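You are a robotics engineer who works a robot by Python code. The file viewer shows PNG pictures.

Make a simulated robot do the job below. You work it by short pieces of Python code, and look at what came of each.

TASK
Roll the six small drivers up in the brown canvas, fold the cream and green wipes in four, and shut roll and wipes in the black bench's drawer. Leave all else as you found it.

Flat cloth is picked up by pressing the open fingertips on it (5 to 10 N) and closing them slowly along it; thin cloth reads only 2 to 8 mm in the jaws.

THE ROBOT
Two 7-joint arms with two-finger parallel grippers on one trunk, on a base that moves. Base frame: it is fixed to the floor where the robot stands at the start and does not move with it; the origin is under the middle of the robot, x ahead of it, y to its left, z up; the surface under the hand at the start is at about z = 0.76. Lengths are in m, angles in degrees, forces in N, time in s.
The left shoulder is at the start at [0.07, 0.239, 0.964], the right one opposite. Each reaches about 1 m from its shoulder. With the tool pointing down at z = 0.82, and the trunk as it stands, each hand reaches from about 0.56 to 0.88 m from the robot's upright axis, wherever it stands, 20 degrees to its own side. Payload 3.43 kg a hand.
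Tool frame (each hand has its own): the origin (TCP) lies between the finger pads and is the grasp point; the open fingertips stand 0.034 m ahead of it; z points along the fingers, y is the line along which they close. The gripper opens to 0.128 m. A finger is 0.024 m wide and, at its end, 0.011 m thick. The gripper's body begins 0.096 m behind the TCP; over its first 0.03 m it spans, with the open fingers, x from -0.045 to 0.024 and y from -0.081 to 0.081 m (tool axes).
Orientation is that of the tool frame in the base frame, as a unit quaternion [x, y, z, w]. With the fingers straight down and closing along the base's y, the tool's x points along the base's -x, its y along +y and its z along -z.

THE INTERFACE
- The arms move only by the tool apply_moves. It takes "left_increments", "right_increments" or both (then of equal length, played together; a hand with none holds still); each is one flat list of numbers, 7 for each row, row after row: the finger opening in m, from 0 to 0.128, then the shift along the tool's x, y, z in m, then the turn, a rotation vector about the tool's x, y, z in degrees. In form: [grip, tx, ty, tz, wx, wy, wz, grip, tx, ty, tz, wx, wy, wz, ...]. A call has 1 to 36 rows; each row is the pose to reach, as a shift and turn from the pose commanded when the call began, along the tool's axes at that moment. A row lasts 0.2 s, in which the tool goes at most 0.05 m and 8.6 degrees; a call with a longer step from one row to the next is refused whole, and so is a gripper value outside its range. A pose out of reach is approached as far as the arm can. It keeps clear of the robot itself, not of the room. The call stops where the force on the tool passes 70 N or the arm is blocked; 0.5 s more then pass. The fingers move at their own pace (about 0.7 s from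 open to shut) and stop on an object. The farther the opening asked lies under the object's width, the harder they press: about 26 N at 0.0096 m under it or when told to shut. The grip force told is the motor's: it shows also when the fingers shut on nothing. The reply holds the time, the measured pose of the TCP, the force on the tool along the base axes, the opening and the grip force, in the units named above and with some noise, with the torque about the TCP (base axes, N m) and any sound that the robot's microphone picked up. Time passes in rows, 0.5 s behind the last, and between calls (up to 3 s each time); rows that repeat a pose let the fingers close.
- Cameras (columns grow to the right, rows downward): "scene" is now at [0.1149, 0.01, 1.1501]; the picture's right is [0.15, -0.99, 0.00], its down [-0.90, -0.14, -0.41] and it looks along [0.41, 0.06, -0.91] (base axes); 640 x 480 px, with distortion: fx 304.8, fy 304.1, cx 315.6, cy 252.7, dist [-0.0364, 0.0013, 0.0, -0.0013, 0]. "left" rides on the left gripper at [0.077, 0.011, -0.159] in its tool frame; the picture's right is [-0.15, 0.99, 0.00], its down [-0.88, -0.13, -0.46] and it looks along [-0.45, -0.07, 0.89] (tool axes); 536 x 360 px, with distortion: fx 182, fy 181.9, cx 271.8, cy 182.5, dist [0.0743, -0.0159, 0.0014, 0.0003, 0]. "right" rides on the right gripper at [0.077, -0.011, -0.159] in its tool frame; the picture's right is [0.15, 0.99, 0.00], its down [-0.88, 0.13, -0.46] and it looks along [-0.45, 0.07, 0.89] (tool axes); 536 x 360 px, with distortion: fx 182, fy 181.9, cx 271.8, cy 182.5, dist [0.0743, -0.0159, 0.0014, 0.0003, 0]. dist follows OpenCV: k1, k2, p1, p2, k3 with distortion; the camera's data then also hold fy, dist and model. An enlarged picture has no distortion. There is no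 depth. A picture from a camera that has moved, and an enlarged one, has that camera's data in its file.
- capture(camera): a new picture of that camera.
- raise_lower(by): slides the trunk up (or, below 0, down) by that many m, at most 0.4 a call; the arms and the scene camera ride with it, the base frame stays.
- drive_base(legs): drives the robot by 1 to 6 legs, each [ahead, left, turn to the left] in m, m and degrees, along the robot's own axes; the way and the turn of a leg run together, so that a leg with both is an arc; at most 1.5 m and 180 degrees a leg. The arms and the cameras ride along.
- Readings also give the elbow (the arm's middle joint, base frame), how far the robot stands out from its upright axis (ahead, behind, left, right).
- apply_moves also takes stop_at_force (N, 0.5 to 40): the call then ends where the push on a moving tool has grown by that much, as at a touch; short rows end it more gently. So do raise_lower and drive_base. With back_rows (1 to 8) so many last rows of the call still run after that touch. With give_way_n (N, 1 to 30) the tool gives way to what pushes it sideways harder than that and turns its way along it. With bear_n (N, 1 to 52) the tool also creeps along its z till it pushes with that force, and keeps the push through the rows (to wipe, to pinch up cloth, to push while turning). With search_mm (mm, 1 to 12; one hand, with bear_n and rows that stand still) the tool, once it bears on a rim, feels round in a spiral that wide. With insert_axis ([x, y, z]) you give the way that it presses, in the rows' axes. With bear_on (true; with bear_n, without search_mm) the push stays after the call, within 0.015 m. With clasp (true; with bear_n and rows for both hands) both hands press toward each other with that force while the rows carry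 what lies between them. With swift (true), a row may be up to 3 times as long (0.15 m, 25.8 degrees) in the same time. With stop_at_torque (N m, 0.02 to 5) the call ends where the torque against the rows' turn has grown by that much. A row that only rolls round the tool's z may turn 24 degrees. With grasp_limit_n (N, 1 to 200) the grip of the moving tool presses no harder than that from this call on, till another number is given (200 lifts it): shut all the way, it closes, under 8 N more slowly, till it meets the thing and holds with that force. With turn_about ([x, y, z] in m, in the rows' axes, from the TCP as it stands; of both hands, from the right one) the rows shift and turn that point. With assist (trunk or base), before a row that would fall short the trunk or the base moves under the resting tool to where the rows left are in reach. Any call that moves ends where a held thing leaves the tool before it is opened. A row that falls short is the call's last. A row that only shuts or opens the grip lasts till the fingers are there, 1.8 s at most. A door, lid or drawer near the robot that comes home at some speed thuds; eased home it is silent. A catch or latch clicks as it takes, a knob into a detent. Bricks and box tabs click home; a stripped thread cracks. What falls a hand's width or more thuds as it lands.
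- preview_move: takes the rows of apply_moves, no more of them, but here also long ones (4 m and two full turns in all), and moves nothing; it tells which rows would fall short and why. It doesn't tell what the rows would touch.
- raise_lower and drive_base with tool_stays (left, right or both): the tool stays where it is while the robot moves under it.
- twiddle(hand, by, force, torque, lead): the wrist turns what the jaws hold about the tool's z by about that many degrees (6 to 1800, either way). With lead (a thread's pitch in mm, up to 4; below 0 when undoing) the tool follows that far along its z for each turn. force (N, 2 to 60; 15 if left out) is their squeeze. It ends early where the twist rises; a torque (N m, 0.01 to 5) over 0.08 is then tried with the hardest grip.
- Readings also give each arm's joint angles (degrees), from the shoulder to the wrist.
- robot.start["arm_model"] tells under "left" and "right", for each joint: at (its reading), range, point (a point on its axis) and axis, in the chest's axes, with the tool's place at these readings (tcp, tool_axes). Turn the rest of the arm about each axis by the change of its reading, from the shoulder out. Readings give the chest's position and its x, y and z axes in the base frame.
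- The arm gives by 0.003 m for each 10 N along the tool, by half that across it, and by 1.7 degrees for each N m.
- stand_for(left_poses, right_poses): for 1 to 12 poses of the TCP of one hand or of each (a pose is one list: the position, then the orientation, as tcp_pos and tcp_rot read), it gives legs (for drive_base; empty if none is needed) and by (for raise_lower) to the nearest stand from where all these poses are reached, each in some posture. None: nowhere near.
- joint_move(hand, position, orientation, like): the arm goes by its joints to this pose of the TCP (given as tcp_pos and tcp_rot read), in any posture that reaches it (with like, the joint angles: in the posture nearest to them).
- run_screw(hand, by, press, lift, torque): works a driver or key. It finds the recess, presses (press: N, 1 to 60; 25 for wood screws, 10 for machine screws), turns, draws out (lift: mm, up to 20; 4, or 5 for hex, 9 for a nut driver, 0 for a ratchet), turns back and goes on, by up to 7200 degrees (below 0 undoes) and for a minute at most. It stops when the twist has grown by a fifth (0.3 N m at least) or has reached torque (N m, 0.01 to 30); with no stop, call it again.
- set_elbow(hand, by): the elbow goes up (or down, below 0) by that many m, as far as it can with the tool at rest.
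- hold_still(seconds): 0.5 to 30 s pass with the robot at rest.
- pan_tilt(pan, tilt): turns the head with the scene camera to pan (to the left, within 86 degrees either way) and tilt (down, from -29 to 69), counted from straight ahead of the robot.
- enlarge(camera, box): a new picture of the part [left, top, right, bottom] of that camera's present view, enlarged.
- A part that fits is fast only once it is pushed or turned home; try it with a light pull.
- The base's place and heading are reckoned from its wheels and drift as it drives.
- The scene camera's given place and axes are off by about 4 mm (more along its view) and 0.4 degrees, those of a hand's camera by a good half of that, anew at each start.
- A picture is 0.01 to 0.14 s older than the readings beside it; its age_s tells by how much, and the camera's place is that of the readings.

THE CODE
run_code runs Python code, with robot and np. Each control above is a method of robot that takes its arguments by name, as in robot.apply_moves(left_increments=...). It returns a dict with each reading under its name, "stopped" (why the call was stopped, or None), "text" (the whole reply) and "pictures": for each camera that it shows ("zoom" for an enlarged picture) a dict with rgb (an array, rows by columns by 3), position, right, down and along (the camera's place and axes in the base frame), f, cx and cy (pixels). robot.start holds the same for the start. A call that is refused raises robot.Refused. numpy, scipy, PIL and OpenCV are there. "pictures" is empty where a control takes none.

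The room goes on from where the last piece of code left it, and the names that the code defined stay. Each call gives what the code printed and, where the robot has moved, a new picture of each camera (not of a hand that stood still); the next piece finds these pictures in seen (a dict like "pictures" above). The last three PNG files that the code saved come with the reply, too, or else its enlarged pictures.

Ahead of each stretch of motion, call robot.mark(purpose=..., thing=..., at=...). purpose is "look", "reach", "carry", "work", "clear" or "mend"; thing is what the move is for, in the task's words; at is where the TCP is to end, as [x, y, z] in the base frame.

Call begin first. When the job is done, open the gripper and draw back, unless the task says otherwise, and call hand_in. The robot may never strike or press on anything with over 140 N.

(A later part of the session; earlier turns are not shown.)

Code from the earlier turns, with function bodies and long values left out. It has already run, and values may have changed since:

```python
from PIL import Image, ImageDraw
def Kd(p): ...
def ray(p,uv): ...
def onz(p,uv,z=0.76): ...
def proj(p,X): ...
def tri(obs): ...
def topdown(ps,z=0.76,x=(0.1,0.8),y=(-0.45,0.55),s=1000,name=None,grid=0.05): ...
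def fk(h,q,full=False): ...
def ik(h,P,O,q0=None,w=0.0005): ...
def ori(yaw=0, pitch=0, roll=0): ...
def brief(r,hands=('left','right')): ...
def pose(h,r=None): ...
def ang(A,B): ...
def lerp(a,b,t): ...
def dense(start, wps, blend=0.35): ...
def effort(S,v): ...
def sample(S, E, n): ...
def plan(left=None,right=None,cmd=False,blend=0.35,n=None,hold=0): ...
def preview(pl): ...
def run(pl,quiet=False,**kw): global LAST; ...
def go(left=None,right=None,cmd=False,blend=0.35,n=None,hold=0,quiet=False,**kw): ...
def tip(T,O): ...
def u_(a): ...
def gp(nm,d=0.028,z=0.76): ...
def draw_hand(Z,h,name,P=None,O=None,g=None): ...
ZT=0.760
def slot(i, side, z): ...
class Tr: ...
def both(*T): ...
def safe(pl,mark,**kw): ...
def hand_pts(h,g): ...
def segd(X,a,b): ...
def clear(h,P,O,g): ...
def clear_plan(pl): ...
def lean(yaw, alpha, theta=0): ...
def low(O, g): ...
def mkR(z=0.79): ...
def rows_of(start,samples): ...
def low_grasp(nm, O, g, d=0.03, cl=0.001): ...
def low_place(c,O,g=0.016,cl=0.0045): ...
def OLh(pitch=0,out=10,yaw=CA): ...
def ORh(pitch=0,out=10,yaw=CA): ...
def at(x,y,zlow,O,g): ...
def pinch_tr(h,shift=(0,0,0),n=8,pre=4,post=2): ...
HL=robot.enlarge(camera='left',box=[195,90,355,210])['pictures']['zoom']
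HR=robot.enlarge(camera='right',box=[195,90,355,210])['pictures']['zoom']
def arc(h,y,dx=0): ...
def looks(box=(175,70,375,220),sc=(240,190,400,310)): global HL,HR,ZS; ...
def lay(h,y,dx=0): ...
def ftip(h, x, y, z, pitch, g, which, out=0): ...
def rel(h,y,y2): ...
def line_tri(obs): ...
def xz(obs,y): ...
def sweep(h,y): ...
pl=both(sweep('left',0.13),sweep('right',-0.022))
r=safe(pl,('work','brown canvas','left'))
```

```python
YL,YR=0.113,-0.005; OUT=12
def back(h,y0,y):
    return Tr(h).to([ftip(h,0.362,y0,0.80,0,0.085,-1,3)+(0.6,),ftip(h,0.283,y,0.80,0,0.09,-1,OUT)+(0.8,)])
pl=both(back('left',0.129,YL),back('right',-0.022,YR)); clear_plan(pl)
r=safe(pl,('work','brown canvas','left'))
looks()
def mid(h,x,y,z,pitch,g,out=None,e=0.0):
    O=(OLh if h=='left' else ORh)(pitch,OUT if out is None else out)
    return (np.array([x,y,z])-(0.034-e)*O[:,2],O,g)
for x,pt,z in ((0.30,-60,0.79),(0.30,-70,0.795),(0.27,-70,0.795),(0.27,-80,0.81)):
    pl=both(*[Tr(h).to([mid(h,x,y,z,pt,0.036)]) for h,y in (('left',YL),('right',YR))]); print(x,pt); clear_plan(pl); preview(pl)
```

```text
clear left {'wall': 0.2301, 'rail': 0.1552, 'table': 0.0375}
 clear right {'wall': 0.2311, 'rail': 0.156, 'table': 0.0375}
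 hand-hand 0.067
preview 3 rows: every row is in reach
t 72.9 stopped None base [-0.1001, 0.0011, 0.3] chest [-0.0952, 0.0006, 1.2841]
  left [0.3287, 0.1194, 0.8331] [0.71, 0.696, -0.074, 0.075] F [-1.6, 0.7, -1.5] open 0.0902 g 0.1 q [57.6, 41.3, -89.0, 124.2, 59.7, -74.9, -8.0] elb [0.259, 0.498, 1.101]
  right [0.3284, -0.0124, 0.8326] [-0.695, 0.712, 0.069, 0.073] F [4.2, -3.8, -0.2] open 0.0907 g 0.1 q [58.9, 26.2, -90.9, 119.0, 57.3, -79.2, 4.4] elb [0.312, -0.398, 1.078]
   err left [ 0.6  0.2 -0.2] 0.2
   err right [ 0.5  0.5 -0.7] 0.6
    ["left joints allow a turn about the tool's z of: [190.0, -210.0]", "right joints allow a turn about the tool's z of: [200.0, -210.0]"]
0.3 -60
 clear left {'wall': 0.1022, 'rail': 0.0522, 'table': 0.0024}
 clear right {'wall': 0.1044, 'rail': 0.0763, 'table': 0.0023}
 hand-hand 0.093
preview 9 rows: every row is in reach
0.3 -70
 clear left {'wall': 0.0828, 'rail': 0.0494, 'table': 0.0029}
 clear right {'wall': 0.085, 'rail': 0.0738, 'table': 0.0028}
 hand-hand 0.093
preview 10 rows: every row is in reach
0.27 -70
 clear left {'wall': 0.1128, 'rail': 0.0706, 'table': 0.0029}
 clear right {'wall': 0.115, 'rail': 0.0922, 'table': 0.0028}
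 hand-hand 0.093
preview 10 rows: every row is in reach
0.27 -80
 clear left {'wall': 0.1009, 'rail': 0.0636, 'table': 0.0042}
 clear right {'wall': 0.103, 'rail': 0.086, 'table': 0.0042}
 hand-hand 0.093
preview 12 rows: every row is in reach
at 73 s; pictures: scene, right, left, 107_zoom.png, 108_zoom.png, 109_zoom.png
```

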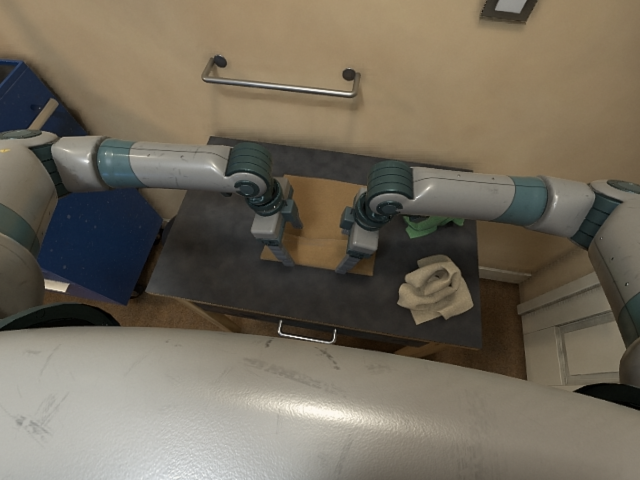

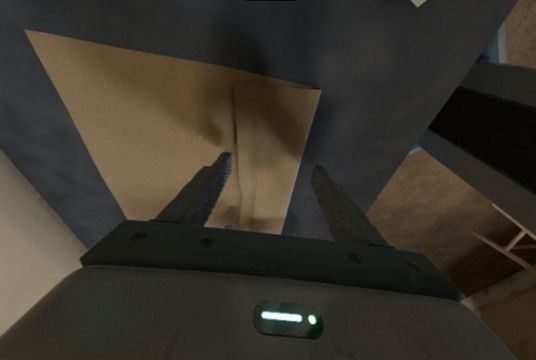

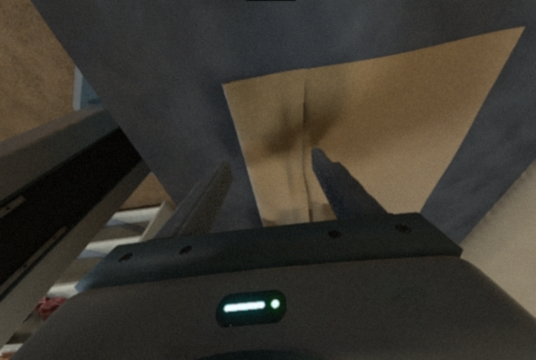

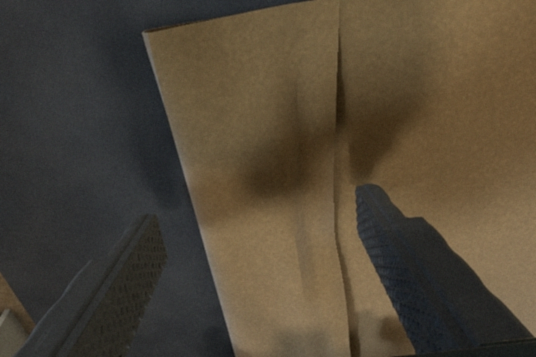

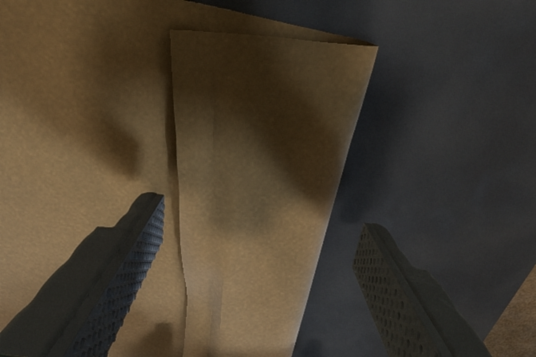

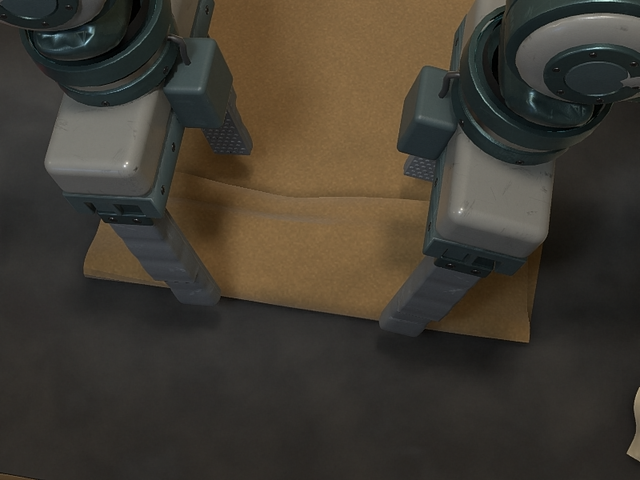

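```python
print('edge L',xz([(ZS,[(185,173),(230,184)]),(HL,[(334,150),(336,230)])],0.115))
print('edge R',xz([(ZS,[(370,197),(425,201)]),(HR,[(178,200),(184,290)])],0.0))
for z in (0.775,0.782): print(z,onz(ZS,[(185,173),(230,184),(300,197),(370,197),(425,201)],z)[:,:2].round(4).tolist(),onz(HL,[(334,150),(336,230)],z)[:,:2].round(4).tolist(),onz(HR,[(176,120),(178,200),(184,290)],z)[:,:2].round(4).tolist())
print('rear',onz(HL,[(188,190)],0.768),onz(HR,[(330,210)],0.768),onz(ZS,[(230,297),(380,320)],0.766))
```

```text
edge L [0.3695 0.7679]
edge R [0.3718 0.7753]
0.775 [[0.3691, 0.1425], [0.3657, 0.1122], [0.3634, 0.066], [0.3704, 0.0215], [0.373, -0.0138]] [[0.369, 0.1316], [0.3673, 0.0849]] [[0.373, -0.0418], [0.3719, 0.0], [0.368, 0.0619]]
0.782 [[0.3655, 0.1412], [0.3622, 0.1112], [0.3599, 0.0654], [0.3668, 0.0214], [0.3694, -0.0136]] [[0.368, 0.135], [0.3664, 0.0899]] [[0.3717, -0.0446], [0.3706, -0.0042], [0.3669, 0.0555]]
rear [[0.2933 0.1196 0.768 ]] [[ 0.292  -0.0011  0.768 ]] [[0.2916 0.0992 0.766 ]
 [0.2909 0.0042 0.766 ]]
at 73 s; pictures: none, as the robot has not moved
```

```python
OUT=8
def clampdown(h,y,xf):
    T=Tr(h); zl=0.7635+0.012*np.sin(np.radians(OUT))
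    T.to([ftip(h,xf,y,0.786,0,xf-0.284,1,OUT)+(0.5,),ftip(h,xf,y,0.773,0,xf-0.284,1,OUT)+(0.12,),ftip(h,xf-0.002,y,zl,0,xf-0.002-0.285,1,OUT)+(0.12,)],blend=0.3)
    T.wait(1).to([ftip(h,0.288,y,zl,0,0.038,-1,OUT)],n=10).wait(2)
    return T
pl=both(clampdown('left',YL,0.365),clampdown('right',YR,0.3685)); clear_plan(pl)
r=safe(pl,('work','brown canvas','left'),grasp_limit_n=15)
if r: looks()
```

```text
clear left {'wall': 0.2967, 'rail': 0.2226, 'table': 0.0035}
 clear right {'wall': 0.2965, 'rail': 0.2219, 'table': 0.0035}
 hand-hand 0.073
preview 19 rows: every row is in reach
t 76.8 stopped None base [-0.1001, 0.0011, 0.3] chest [-0.0956, 0.0005, 1.2829]
  left [0.3072, 0.1175, 0.7991] [0.713, 0.698, -0.052, 0.048] F [-0.9, 1.5, -1.9] open 0.037 g 0.2 q [55.6, 38.7, -92.7, 123.5, 54.8, -77.2, -4.4] elb [0.261, 0.482, 1.082]
  right [0.307, -0.0103, 0.7989] [-0.697, 0.713, 0.051, 0.051] F [4.3, -3.8, -0.3] open 0.037 g 0.7 q [56.4, 23.8, -93.8, 117.6, 53.7, -81.1, 6.5] elb [0.307, -0.382, 1.057]
   err left [0.1 0.1 0.3] 0.3
   err right [ 0.1 -0.2  0.1] 0.3
    ["left joints allow a turn about the tool's z of: [200.0, -210.0]", "right joints allow a turn about the tool's z of: [200.0, -220.0]"]
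at 77 s; pictures: scene, right, left, 117_zoom.png, 118_zoom.png, 119_zoom.png
```

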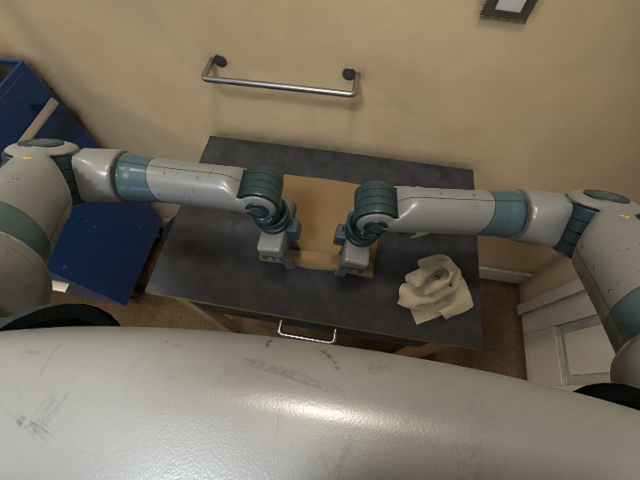

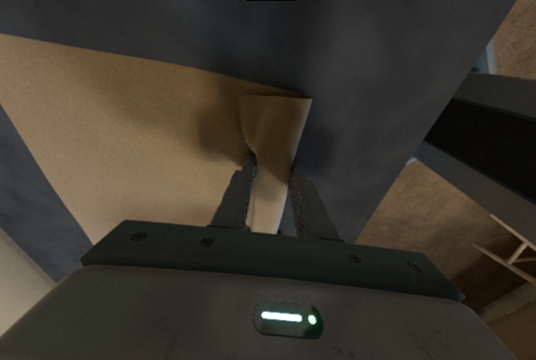

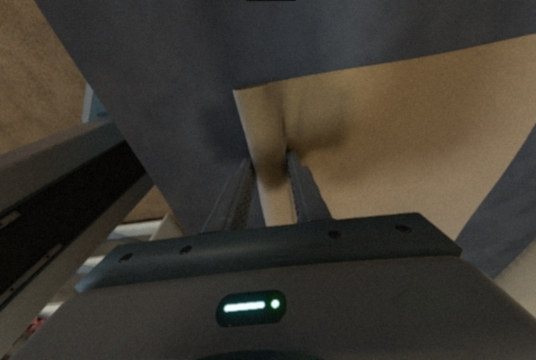

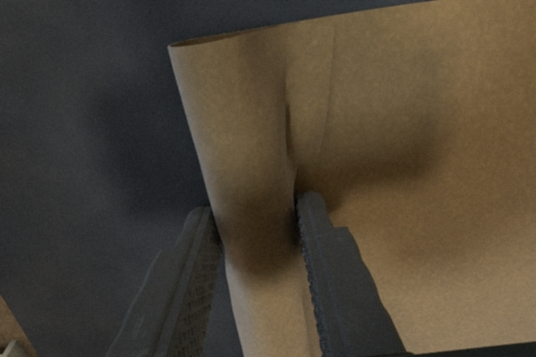

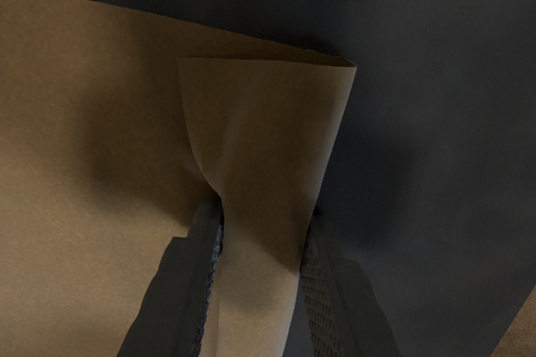

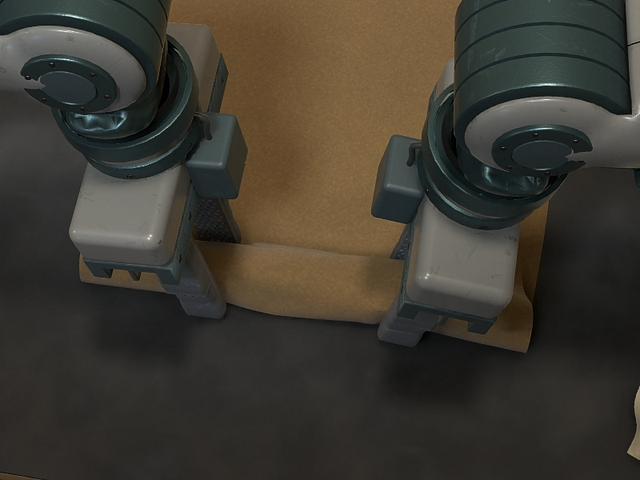

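```python
pl=both(*[Tr(h).to([(*pose(h),0.028)],n=3).wait(2) for h in ('left','right')])
r=run(pl,grasp_limit_n=10)
looks()
```

```text
t 78.7 stopped None base [-0.1001, 0.0011, 0.3] chest [-0.0959, 0.0004, 1.283]
  left [0.3071, 0.1171, 0.8] [0.714, 0.696, -0.053, 0.047] F [-2.4, 1.3, -0.2] open 0.0313 g 9.1 q [55.7, 38.6, -92.7, 123.4, 55.1, -77.3, -4.6] elb [0.261, 0.482, 1.082]
  right [0.3069, -0.0103, 0.7997] [-0.699, 0.712, 0.05, 0.05] F [5.6, -4.1, 1.4] open 0.0313 g 5.8 q [56.5, 23.8, -93.8, 117.6, 53.8, -81.3, 6.4] elb [0.307, -0.381, 1.058]
   err left [-0.1 -0.4  0.9] 0.3
   err right [-0.1  0.   0.8] 0.3
    ["left joints allow a turn about the tool's z of: [200.0, -210.0]", "right joints allow a turn about the tool's z of: [200.0, -220.0]"]
at 79 s; pictures: scene, right, left, 122_zoom.png, 123_zoom.png, 124_zoom.png
```

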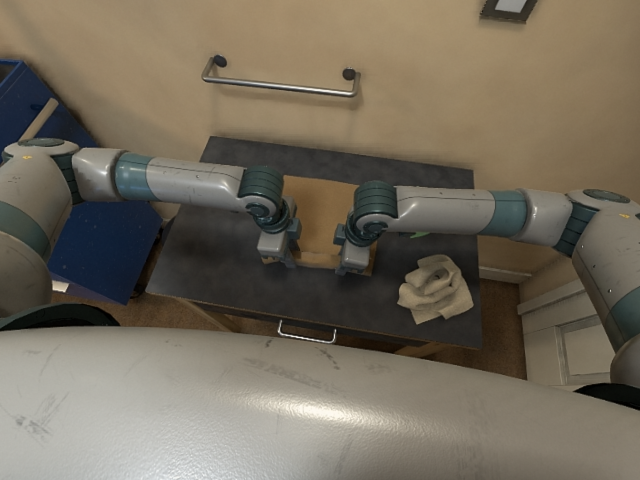

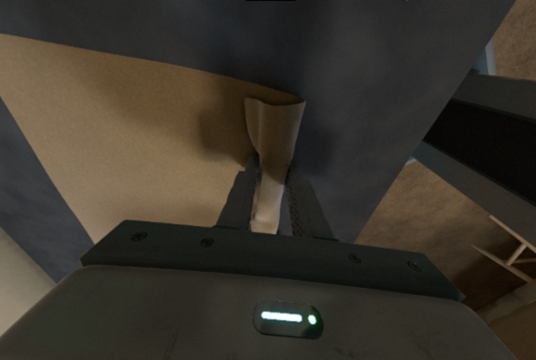

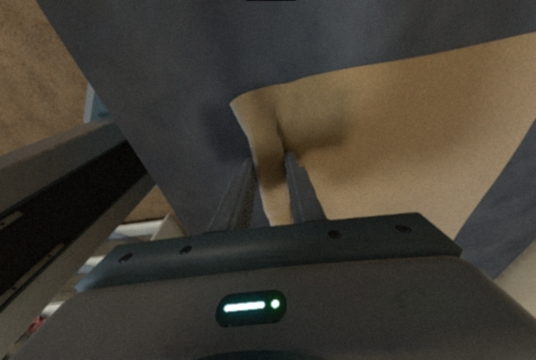

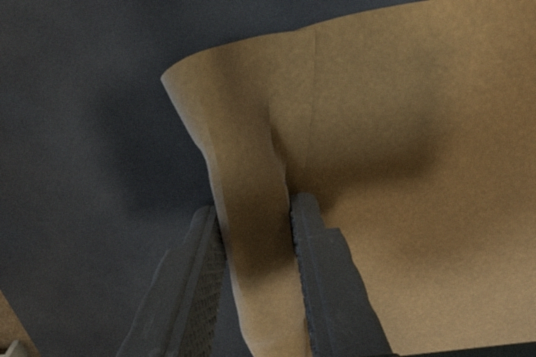

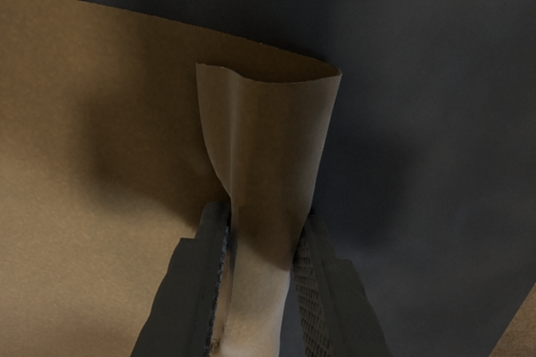

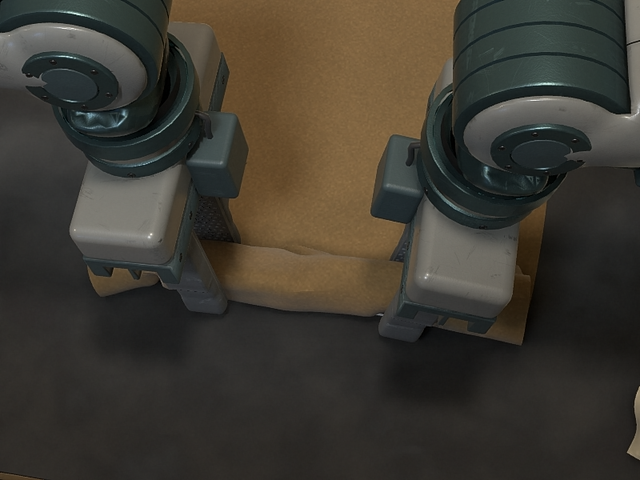

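```python
Za=robot.enlarge(camera='scene',box=[300,240,370,292])['pictures']['zoom']
Zb=robot.enlarge(camera='scene',box=[250,235,320,287])['pictures']['zoom']
Zc=robot.enlarge(camera='right',box=[230,160,330,240])['pictures']['zoom']
```

```text
at 79 s; pictures: 126_zoom.png, 127_zoom.png, 128_zoom.png
```

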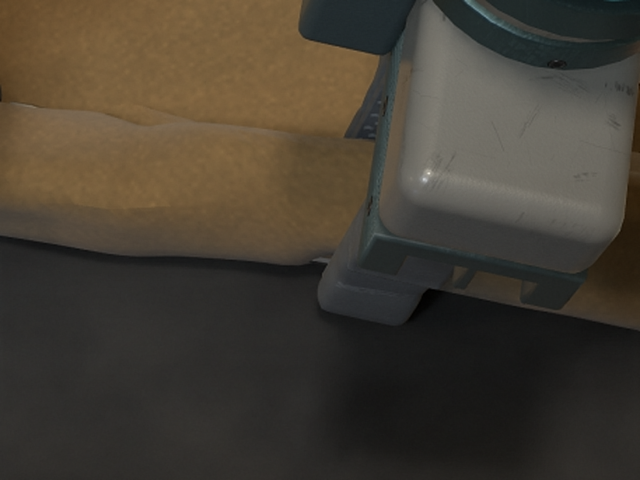

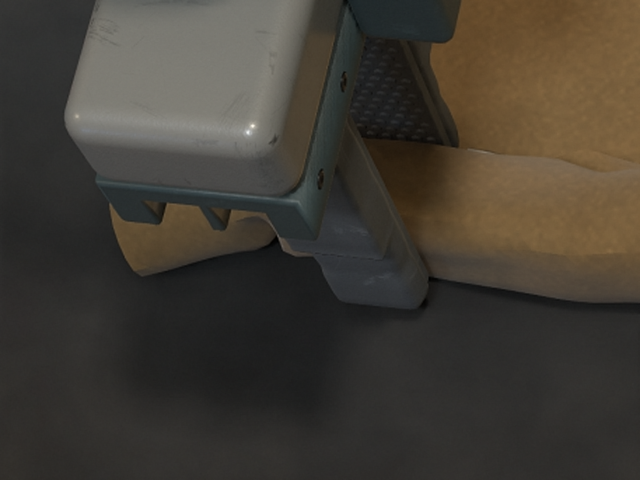

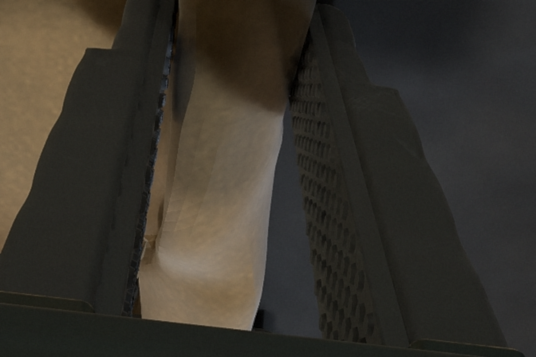

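```python
def Oh(h,p,out=None): return (OLh if h=='left' else ORh)(p,OUT if out is None else out)
def floorz(h,O,g,cl=0.004,clb=0.006):
    # height of the tips' middle at which fingers clear by cl and the body by clb
    p,r=hand_pts(h,g); z=((p-[0,0,0.034])@O.T)[:,2]-r
    return ZT+max(cl-z[:16].min(),clb-z[16:].min())
def roll_tr(h,y,x0,p0,x1,p1,g,gcmd,lift=0.0,n=None,T=None):
    T=T or Tr(h); W=[]
    for s in np.linspace(0,1,7)[1:]:
        p=p0+(p1-p0)*s; O=Oh(h,p)
        W.append((tip([x0+(x1-x0)*s,y,floorz(h,O,g)+lift*np.sin(np.pi*s)],O),O,gcmd,0.8))
    return T.to(W,n=n,blend=0.5)
pl=both(roll_tr('left',YL,0.307,0,0.295,-72,0.031,0.028,0.004),roll_tr('right',YR,0.307,0,0.295,-72,0.031,0.028,0.004)); clear_plan(pl)
print(pl['left'][1][-1][0]+0.034*pl['left'][1][-1][1][:,2])
r=safe(pl,('work','brown canvas','left'))
if r: looks()
```

```text
clear left {'wall': 0.082, 'rail': 0.0526, 'table': 0.0048}
 clear right {'wall': 0.0835, 'rail': 0.0672, 'table': 0.0047}
 hand-hand 0.073
[0.295  0.113  0.7919]
preview 13 rows: every row is in reach
t 81.7 stopped stopped in row 10 (right hand): the held thing left the tool; the commanded pose is now the measured one base [-0.1001, 0.0011, 0.3] chest [-0.0944, 0.0005, 1.2828]
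  left [0.3246, 0.1176, 0.8088] [0.62, 0.652, -0.35, -0.263] F [0.5, 0.2, -1.6] open 0.0281 g 0.1 q [57.8, 26.0, -88.5, 79.7, 109.5, -96.5, -34.5] elb [0.307, 0.399, 1.071]
  right [0.3246, -0.0104, 0.8089] [-0.607, 0.663, 0.356, -0.257] F [5.8, -3.3, 1.5] open 0.0281 g 0.0 q [55.6, 15.1, -84.8, 74.0, 107.8, -95.3, -27.4] elb [0.32, -0.319, 1.047]
   err left [-2.5  0.5  6.5] 20.6
   err right [-2.3 -0.1  6.6] 20.4
    ["left joints allow a turn about the tool's z of: [140.0, -230.0]", "right joints allow a turn about the tool's z of: [230.0, -140.0]", 'stopped in row 10 (right hand): the held thing left the tool; the commanded pose is now the measured one']
at 82 s; pictures: scene, right, left, 131_zoom.png, 132_zoom.png, 133_zoom.png
```

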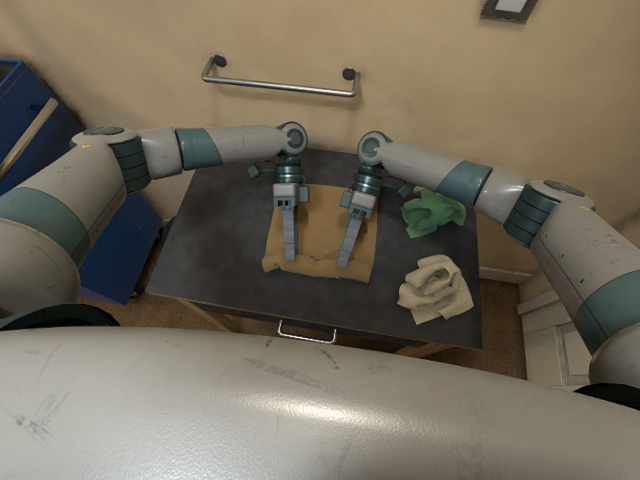

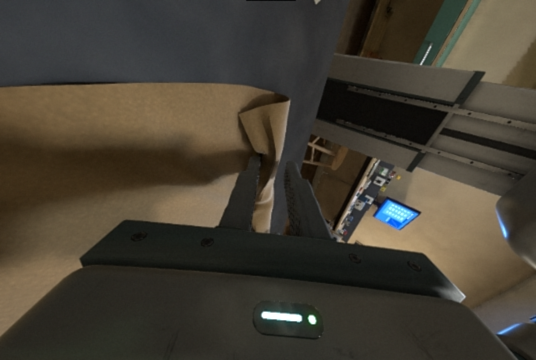

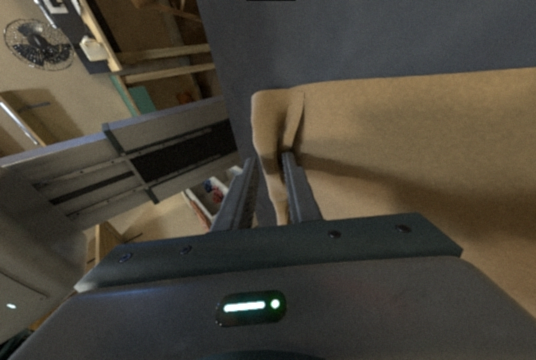

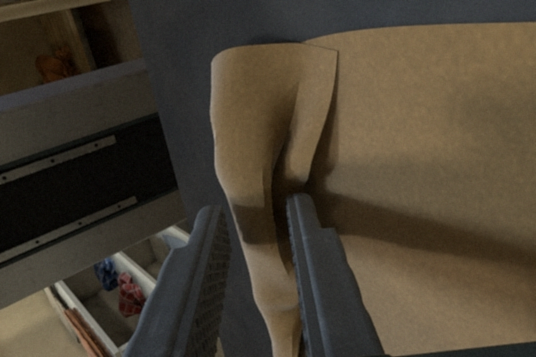

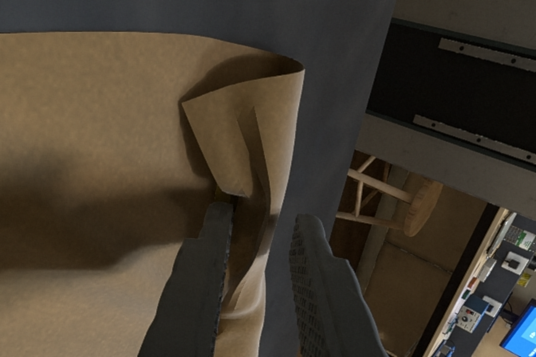

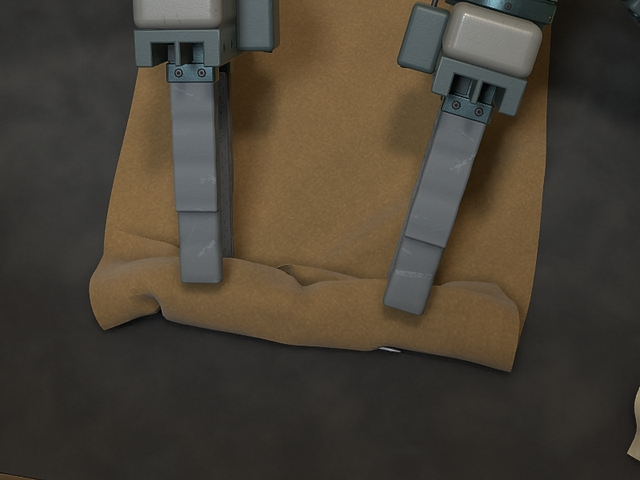

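```python
Za=robot.enlarge(camera='scene',box=[305,240,385,300])['pictures']['zoom']
Zb=robot.enlarge(camera='scene',box=[250,232,330,292])['pictures']['zoom']
Zc=robot.enlarge(camera='right',box=[215,85,325,185])['pictures']['zoom']
def gam(im,g=0.6): return (255*(im/255.)**g).astype(np.uint8)
Image.fromarray(gam(Za['rgb'])).save('a.png'); Image.fromarray(gam(Zb['rgb'])).save('b.png'); Image.fromarray(gam(Zc['rgb'],0.5)).save('c.png')
print('rear',onz(ZS,[(105,330),(160,315),(230,334),(300,345),(390,350),(450,357),(511,371)],0.767))
print('front',onz(ZS,[(115,260),(170,258),(240,260),(300,285),(360,280),(460,282),(510,295)],0.78))
```

```text
rear [[ 0.2571  0.1712  0.767 ]
 [ 0.2721  0.1396  0.767 ]
 [ 0.2665  0.0944  0.767 ]
 [ 0.2661  0.0505  0.767 ]
 [ 0.2714 -0.0045  0.767 ]
 [ 0.2726 -0.0414  0.767 ]
 [ 0.2694 -0.0791  0.767 ]]
front [[ 0.299   0.1723  0.78  ]
 [ 0.3057  0.1388  0.78  ]
 [ 0.3111  0.0954  0.78  ]
 [ 0.3002  0.0559  0.78  ]
 [ 0.3093  0.0198  0.78  ]
 [ 0.3175 -0.0414  0.78  ]
 [ 0.3136 -0.0727  0.78  ]]
at 82 s; pictures: a.png, b.png, c.png
```

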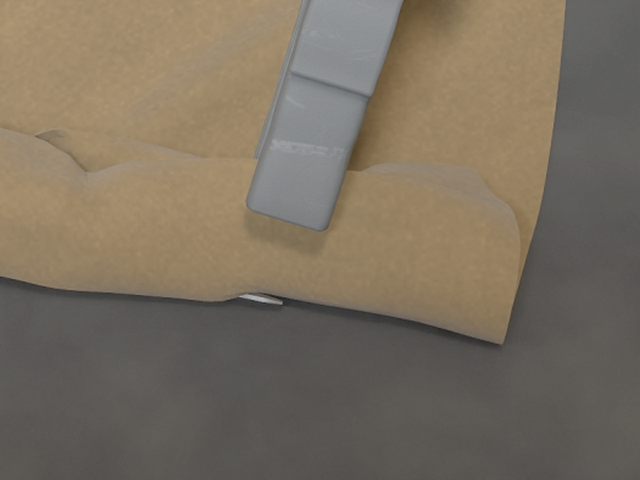

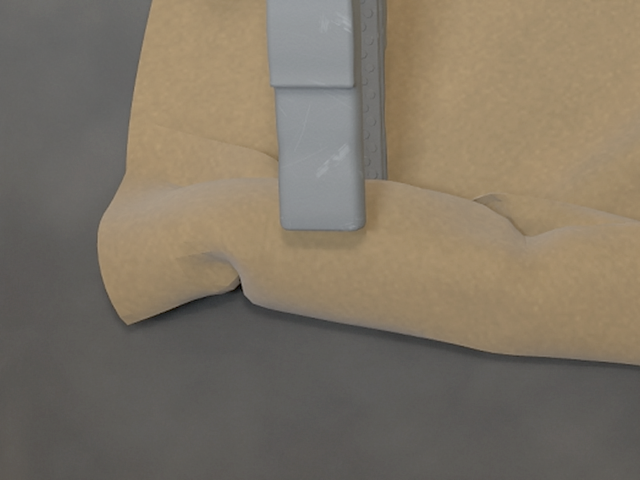

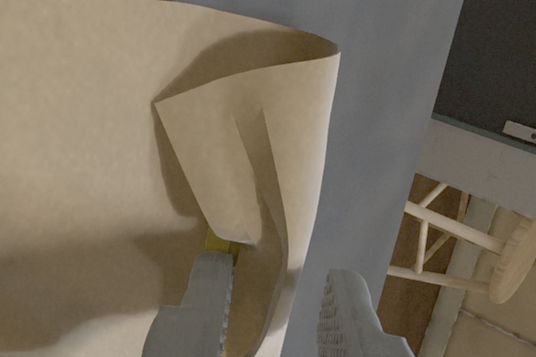

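```python
sc=robot.capture(camera='scene')['pictures']['scene']
Zf=robot.enlarge(camera='scene',box=[265,160,395,240])['pictures']['zoom']
topdown(sc,z=0.762,x=(0.2,0.62),y=(-0.15,0.25),s=2000,name='a.png',grid=0.02)
```

```text
at 82 s; pictures: a.png
```

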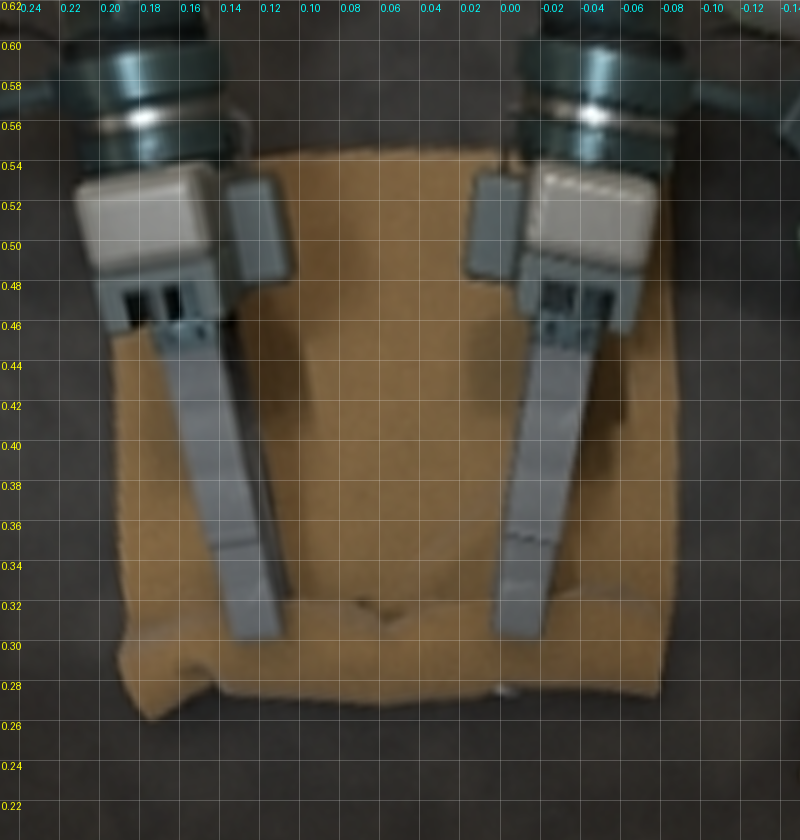

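```python
g0=0.03
def tofar(h,y0,y,xe):
    T=Tr(h); xc=xe-0.007-g0/2
    return T.to([mid(h,0.322,y0,0.79,-42,0.036,8)+(0.5,),mid(h,0.38,(y0+y)/2,0.815,-15,g0,5),mid(h,xc-0.01,y,0.80,0,g0,0),mid(h,xc,y,0.772,0,g0,0)+(0.5,)])
pl=both(tofar('left',YL,0.135,0.542),tofar('right',YR,-0.03,0.544)); clear_plan(pl)
r=safe(pl,('reach','brown canvas','left'),grasp_limit_n=200)
if r: looks(box=(195,90,355,210),sc=(240,215,400,335))
```

```text
clear left {'wall': 0.1036, 'rail': 0.0439, 'table': 0.0075}
 clear right {'wall': 0.1012, 'rail': 0.0423, 'table': 0.0076}
 hand-hand 0.045
preview 11 rows: every row is in reach
t 84.7 stopped None base [-0.1001, 0.0011, 0.3] chest [-0.0943, 0.0005, 1.2831]
  left [0.5201, 0.1356, 0.8067] [0.713, 0.701, -0.001, -0.001] F [-1.5, 0.9, -1.6] open 0.03 g 0.1 q [67.4, 27.3, -91.5, 86.6, 70.1, -77.2, -29.3] elb [0.334, 0.408, 1.131]
  right [0.5218, -0.0301, 0.8067] [-0.7, 0.714, -0.001, -0.001] F [3.7, -3.4, 0.0] open 0.03 g 0.2 q [67.2, 15.3, -91.1, 79.8, 69.0, -79.3, -22.1] elb [0.359, -0.32, 1.119]
   err left [0.1 0.6 0.7] 0.2
   err right [-0.2 -0.1  0.7] 0.2
    ["left joints allow a turn about the tool's z of: [140.0, -260.0]", "right joints allow a turn about the tool's z of: [240.0, -150.0]"]
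at 85 s; pictures: scene, right, left, 142_zoom.png, 143_zoom.png, 144_zoom.png
```

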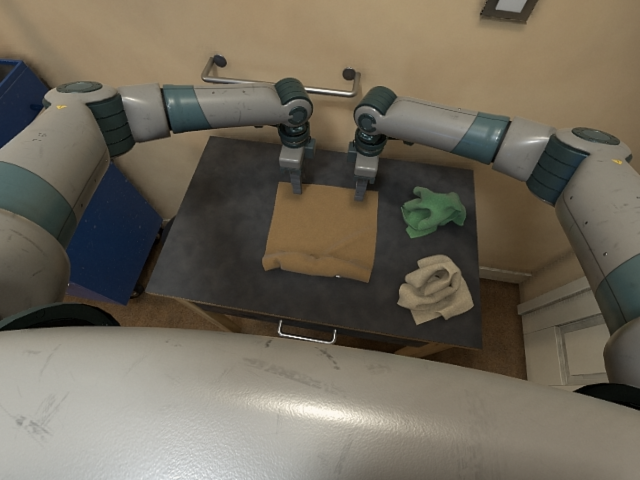

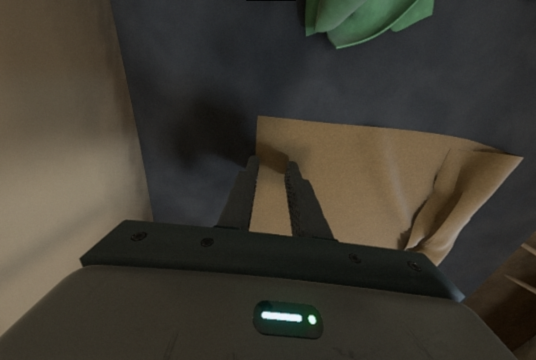

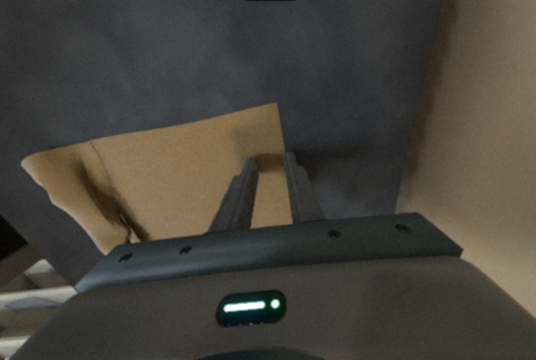

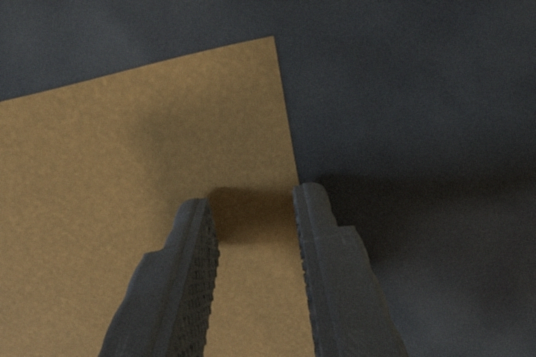

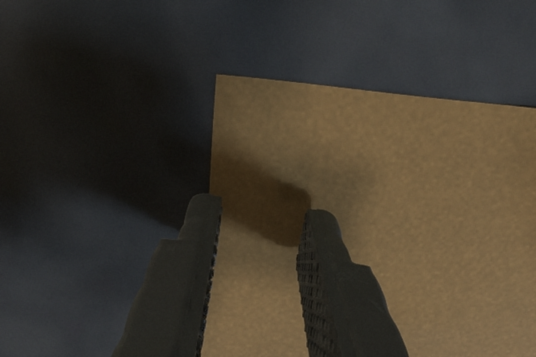

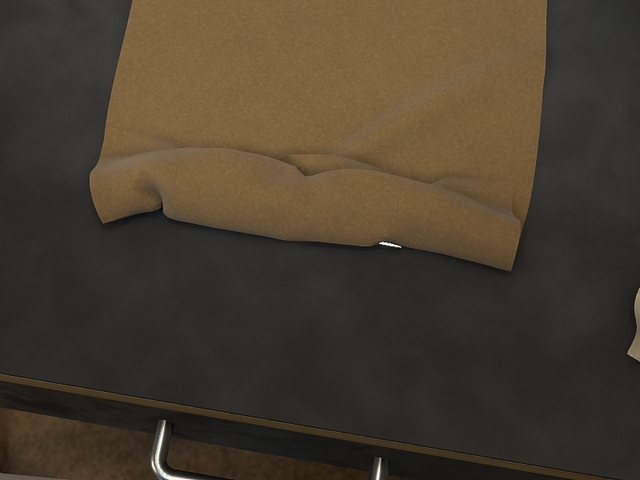

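```python
print('edgeL',onz(HL,[(298,183),(306,280)],0.762),'edgeR',onz(HR,[(210,190),(214,100)],0.762))
a=robot.enlarge(camera='left',box=[10,125,160,265])['pictures']['zoom']; b=robot.enlarge(camera='right',box=[385,130,535,270])['pictures']['zoom']
Image.fromarray(gam(a['rgb'])).save('a.png'); Image.fromarray(gam(b['rgb'])).save('b.png')
```

```text
edgeL [[0.5376 0.1449 0.762 ]
 [0.5354 0.1025 0.762 ]] edgeR [[ 0.542  -0.0379  0.762 ]
 [ 0.5435 -0.0715  0.762 ]]
at 85 s; pictures: a.png, b.png
```

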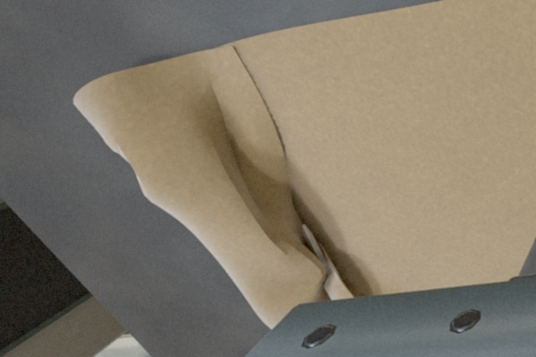

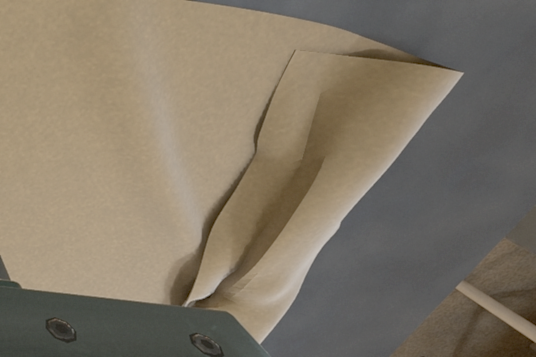

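```python
def pinch_at(h,P,O,g,shift=(0,0,0),n=8):
    T=Tr(h).to([(P,O,g,0.3)]).wait(3)
    return T.to([(P+np.array(shift),O,0.0)],n=n).wait(2)
r=go(left=[mid('left',0.5165,0.135,0.7632,0,g0,0)+(0.3,)],right=[mid('right',0.5225,-0.03,0.7632,0,g0,0)+(0.3,)],quiet=True)
robot.mark(purpose='work',thing='brown canvas',at=[0.505,0.135,0.795])
r=run(both(pinch_tr('left',(-0.010,0,0),pre=3),pinch_tr('right',(-0.010,0,0),pre=3)),bear_n=7)
def over(h,y,pe):
    pts=[(0.50,0.80,0),(0.44,0.875,0),(0.32,0.905,0),(0.21,0.86,pe*0.7),(0.168,0.80,pe),(0.160,0.778,pe)]
    return Tr(h).to([mid(h,x,y,z,p,0,o)+(0.75,) for (x,z,p),o in zip(pts,(0,0,2,6,8,8))],blend=0.5)
for pe in (0,-10):
    pl=both(over('left',0.135,pe),over('right',-0.03,pe)); clear_plan(pl); preview(pl)
```

```text
t 88.4 stopped None base [-0.1, 0.0011, 0.3] chest [-0.0945, 0.0004, 1.2831]
  left [0.509, 0.1341, 0.7957] [0.713, 0.701, 0.004, 0.005] F [3.2, 1.5, 5.5] open 0.0019 g 18.2 q [66.1, 27.8, -91.8, 88.5, 67.9, -76.4, -27.3] elb [0.329, 0.411, 1.123]
  right [0.5148, -0.0296, 0.7956] [-0.7, 0.714, -0.003, 0.006] F [8.7, -3.6, 7.3] open 0.0019 g 20.1 q [65.9, 15.7, -91.3, 80.8, 67.3, -78.3, -20.9] elb [0.355, -0.323, 1.111]
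   err left [ 2.9 -0.4 -1.1] 0.8
   err right [ 2.6  0.2 -0.7] 0.8
    ["left joints allow a turn about the tool's z of: [150.0, -260.0]", "right joints allow a turn about the tool's z of: [240.0, -150.0]"]
 clear left {'wall': 0.1194, 'rail': 0.0549, 'table': 0.0163}
 clear right {'wall': 0.1157, 'rail': 0.0524, 'table': 0.0163}
 hand-hand 0.045
preview 15 rows: left hand would fall short: row 12, 13, 14, 15 (row 12: joint 4 at its end (1 is at the shoulder); short by 0.034 m and 1.0 degrees; another posture of the arm reaches the last pose; with assist the robot looks for a place from which the rows are in reach)
 clear left {'wall': 0.1194, 'rail': 0.055, 'table': 0.0144}
 clear right {'wall': 0.1157, 'rail': 0.0525, 'table': 0.0144}
 hand-hand 0.045
preview 15 rows: every row is in reach
at 88 s; pictures: scene, right, left
```

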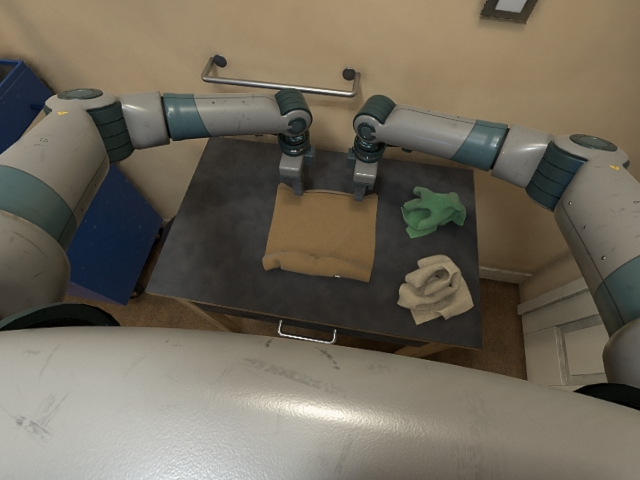

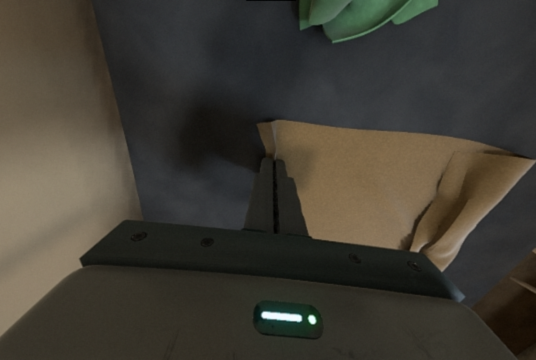

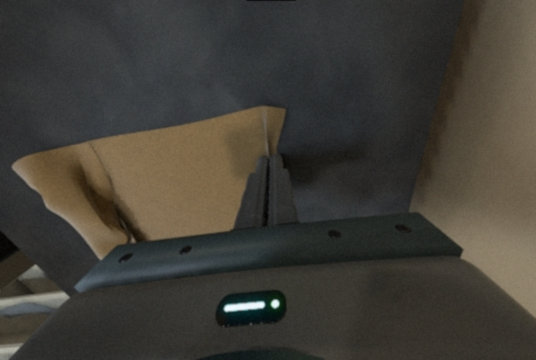

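```python
def over(h,y,pe):
    pts=[(0.498,0.80,0),(0.44,0.878,0),(0.32,0.915,0),(0.21,0.865,pe*0.7),(0.166,0.80,pe),(0.158,0.778,pe)]
    return Tr(h).to([mid(h,x,y,z,p,0,o)+(0.6,) for (x,z,p),o in zip(pts,(0,0,2,4,5,5))],blend=0.5)
pl=both(over('left',0.135,-10),over('right',-0.03,-10))
r=safe(pl,('work','brown canvas','left'))
if r: looks(box=(130,60,410,230),sc=(225,205,405,340))
```

```text
preview 19 rows: every row is in reach
t 92.7 stopped None base [-0.1001, 0.0011, 0.3] chest [-0.0963, 0.0006, 1.2829]
  left [0.1606, 0.139, 0.8097] [0.709, 0.698, -0.093, -0.035] F [-1.3, -0.9, -1.9] open 0.0019 g 19.0 q [51.8, 40.3, -99.6, 138.4, 54.5, -83.9, 9.0] elb [0.239, 0.493, 1.064]
  right [0.1615, -0.0334, 0.8122] [-0.695, 0.712, 0.097, -0.032] F [4.7, -1.7, 0.2] open 0.0019 g 19.4 q [52.1, 23.9, -98.7, 132.1, 56.2, -87.6, 20.5] elb [0.287, -0.383, 1.031]
   err left [-3.3  1.2 -1.7] 0.5
   err right [-2.3 -0.3  0.8] 0.6
    ["left joints allow a turn about the tool's z of: [210.0, -190.0]", "right joints allow a turn about the tool's z of: [170.0, -230.0]"]
at 93 s; pictures: scene, right, left, 155_zoom.png, 156_zoom.png, 157_zoom.png
```

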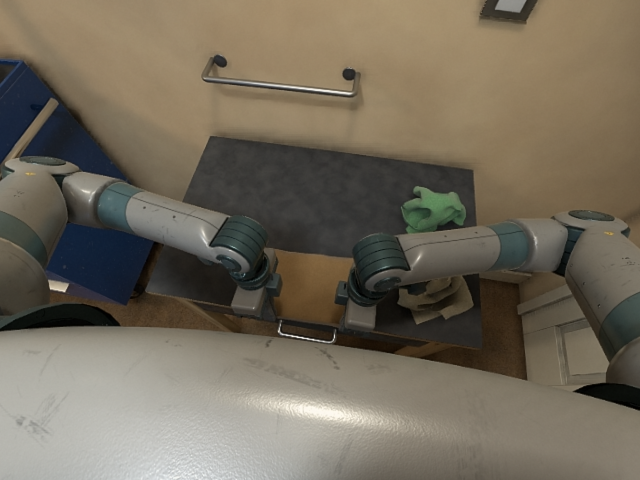

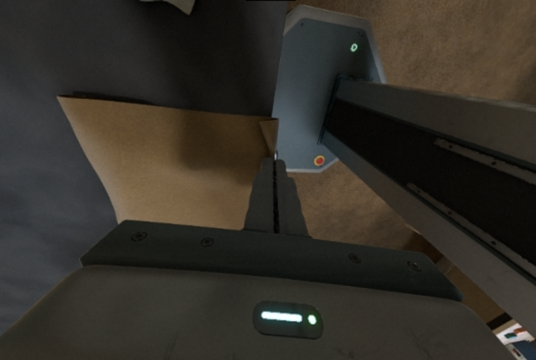

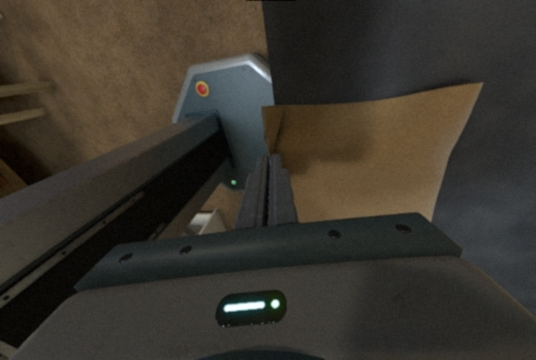

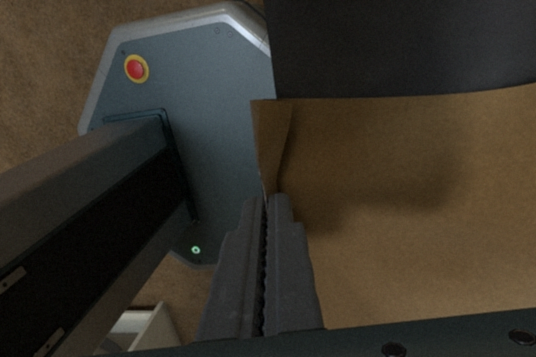

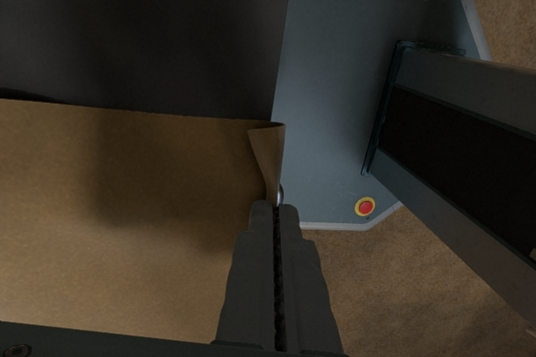

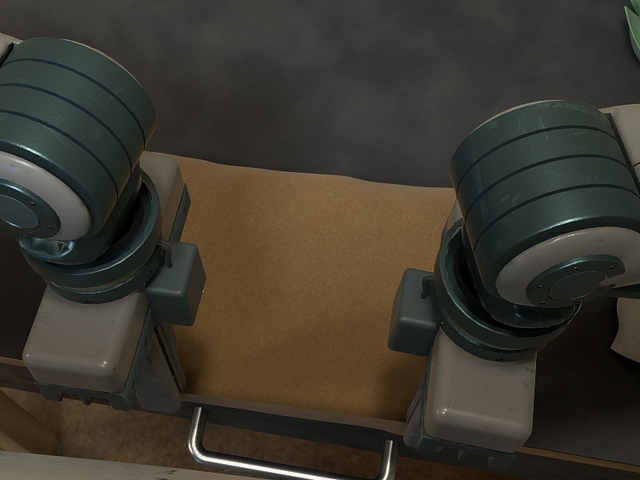

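```python
YL,YR=0.126,-0.022
def rel2(h,y0,y):
    T=Tr(h)
    T.to([ftip(h,0.158,y0,0.777,-12,0.024,1,5)],n=2).wait(1)
    T.to([ftip(h,0.143,y0,0.777,-15,0.024,1,5)+(0.25,),ftip(h,0.143,y0,0.815,-15,0.03,1,5)+(0.6,),mid(h,0.295,y,0.825,0,0.085,5)+(0.8,)],blend=0.25)
    return T
pl=both(rel2('left',0.135,YL),rel2('right',-0.03,YR)); clear_plan(pl)
r=safe(pl,('work','brown canvas','left'))
if r: looks(box=(130,50,410,230),sc=(225,205,405,340))
```

```text
clear left {'wall': 0.3282, 'rail': 0.2523, 'table': 0.0135}
 clear right {'wall': 0.3285, 'rail': 0.2527, 'table': 0.0135}
 hand-hand 0.075
preview 11 rows: every row is in reach
t 98.6 stopped None base [-0.1001, 0.0011, 0.3] chest [-0.0956, 0.0005, 1.2826]
  left [0.2952, 0.1296, 0.8589] [0.712, 0.701, -0.034, 0.028] F [-2.2, 0.7, -1.3] open 0.0848 g 0.1 q [62.8, 39.4, -93.5, 131.2, 60.5, -83.6, 1.8] elb [0.281, 0.487, 1.12]
  right [0.2951, -0.0253, 0.8583] [-0.7, 0.713, 0.032, 0.029] F [3.7, -3.7, 0.2] open 0.0851 g 0.0 q [62.7, 23.9, -93.4, 124.9, 60.4, -87.8, 12.2] elb [0.33, -0.382, 1.096]
   err left [0.1 0.6 0. ] 0.5
   err right [ 0.2 -0.3 -0.6] 0.3
    ["left joints allow a turn about the tool's z of: [200.0, -190.0]", "right joints allow a turn about the tool's z of: [180.0, -220.0]"]
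at 99 s; pictures: scene, right, left, 161_zoom.png, 162_zoom.png, 163_zoom.png
```

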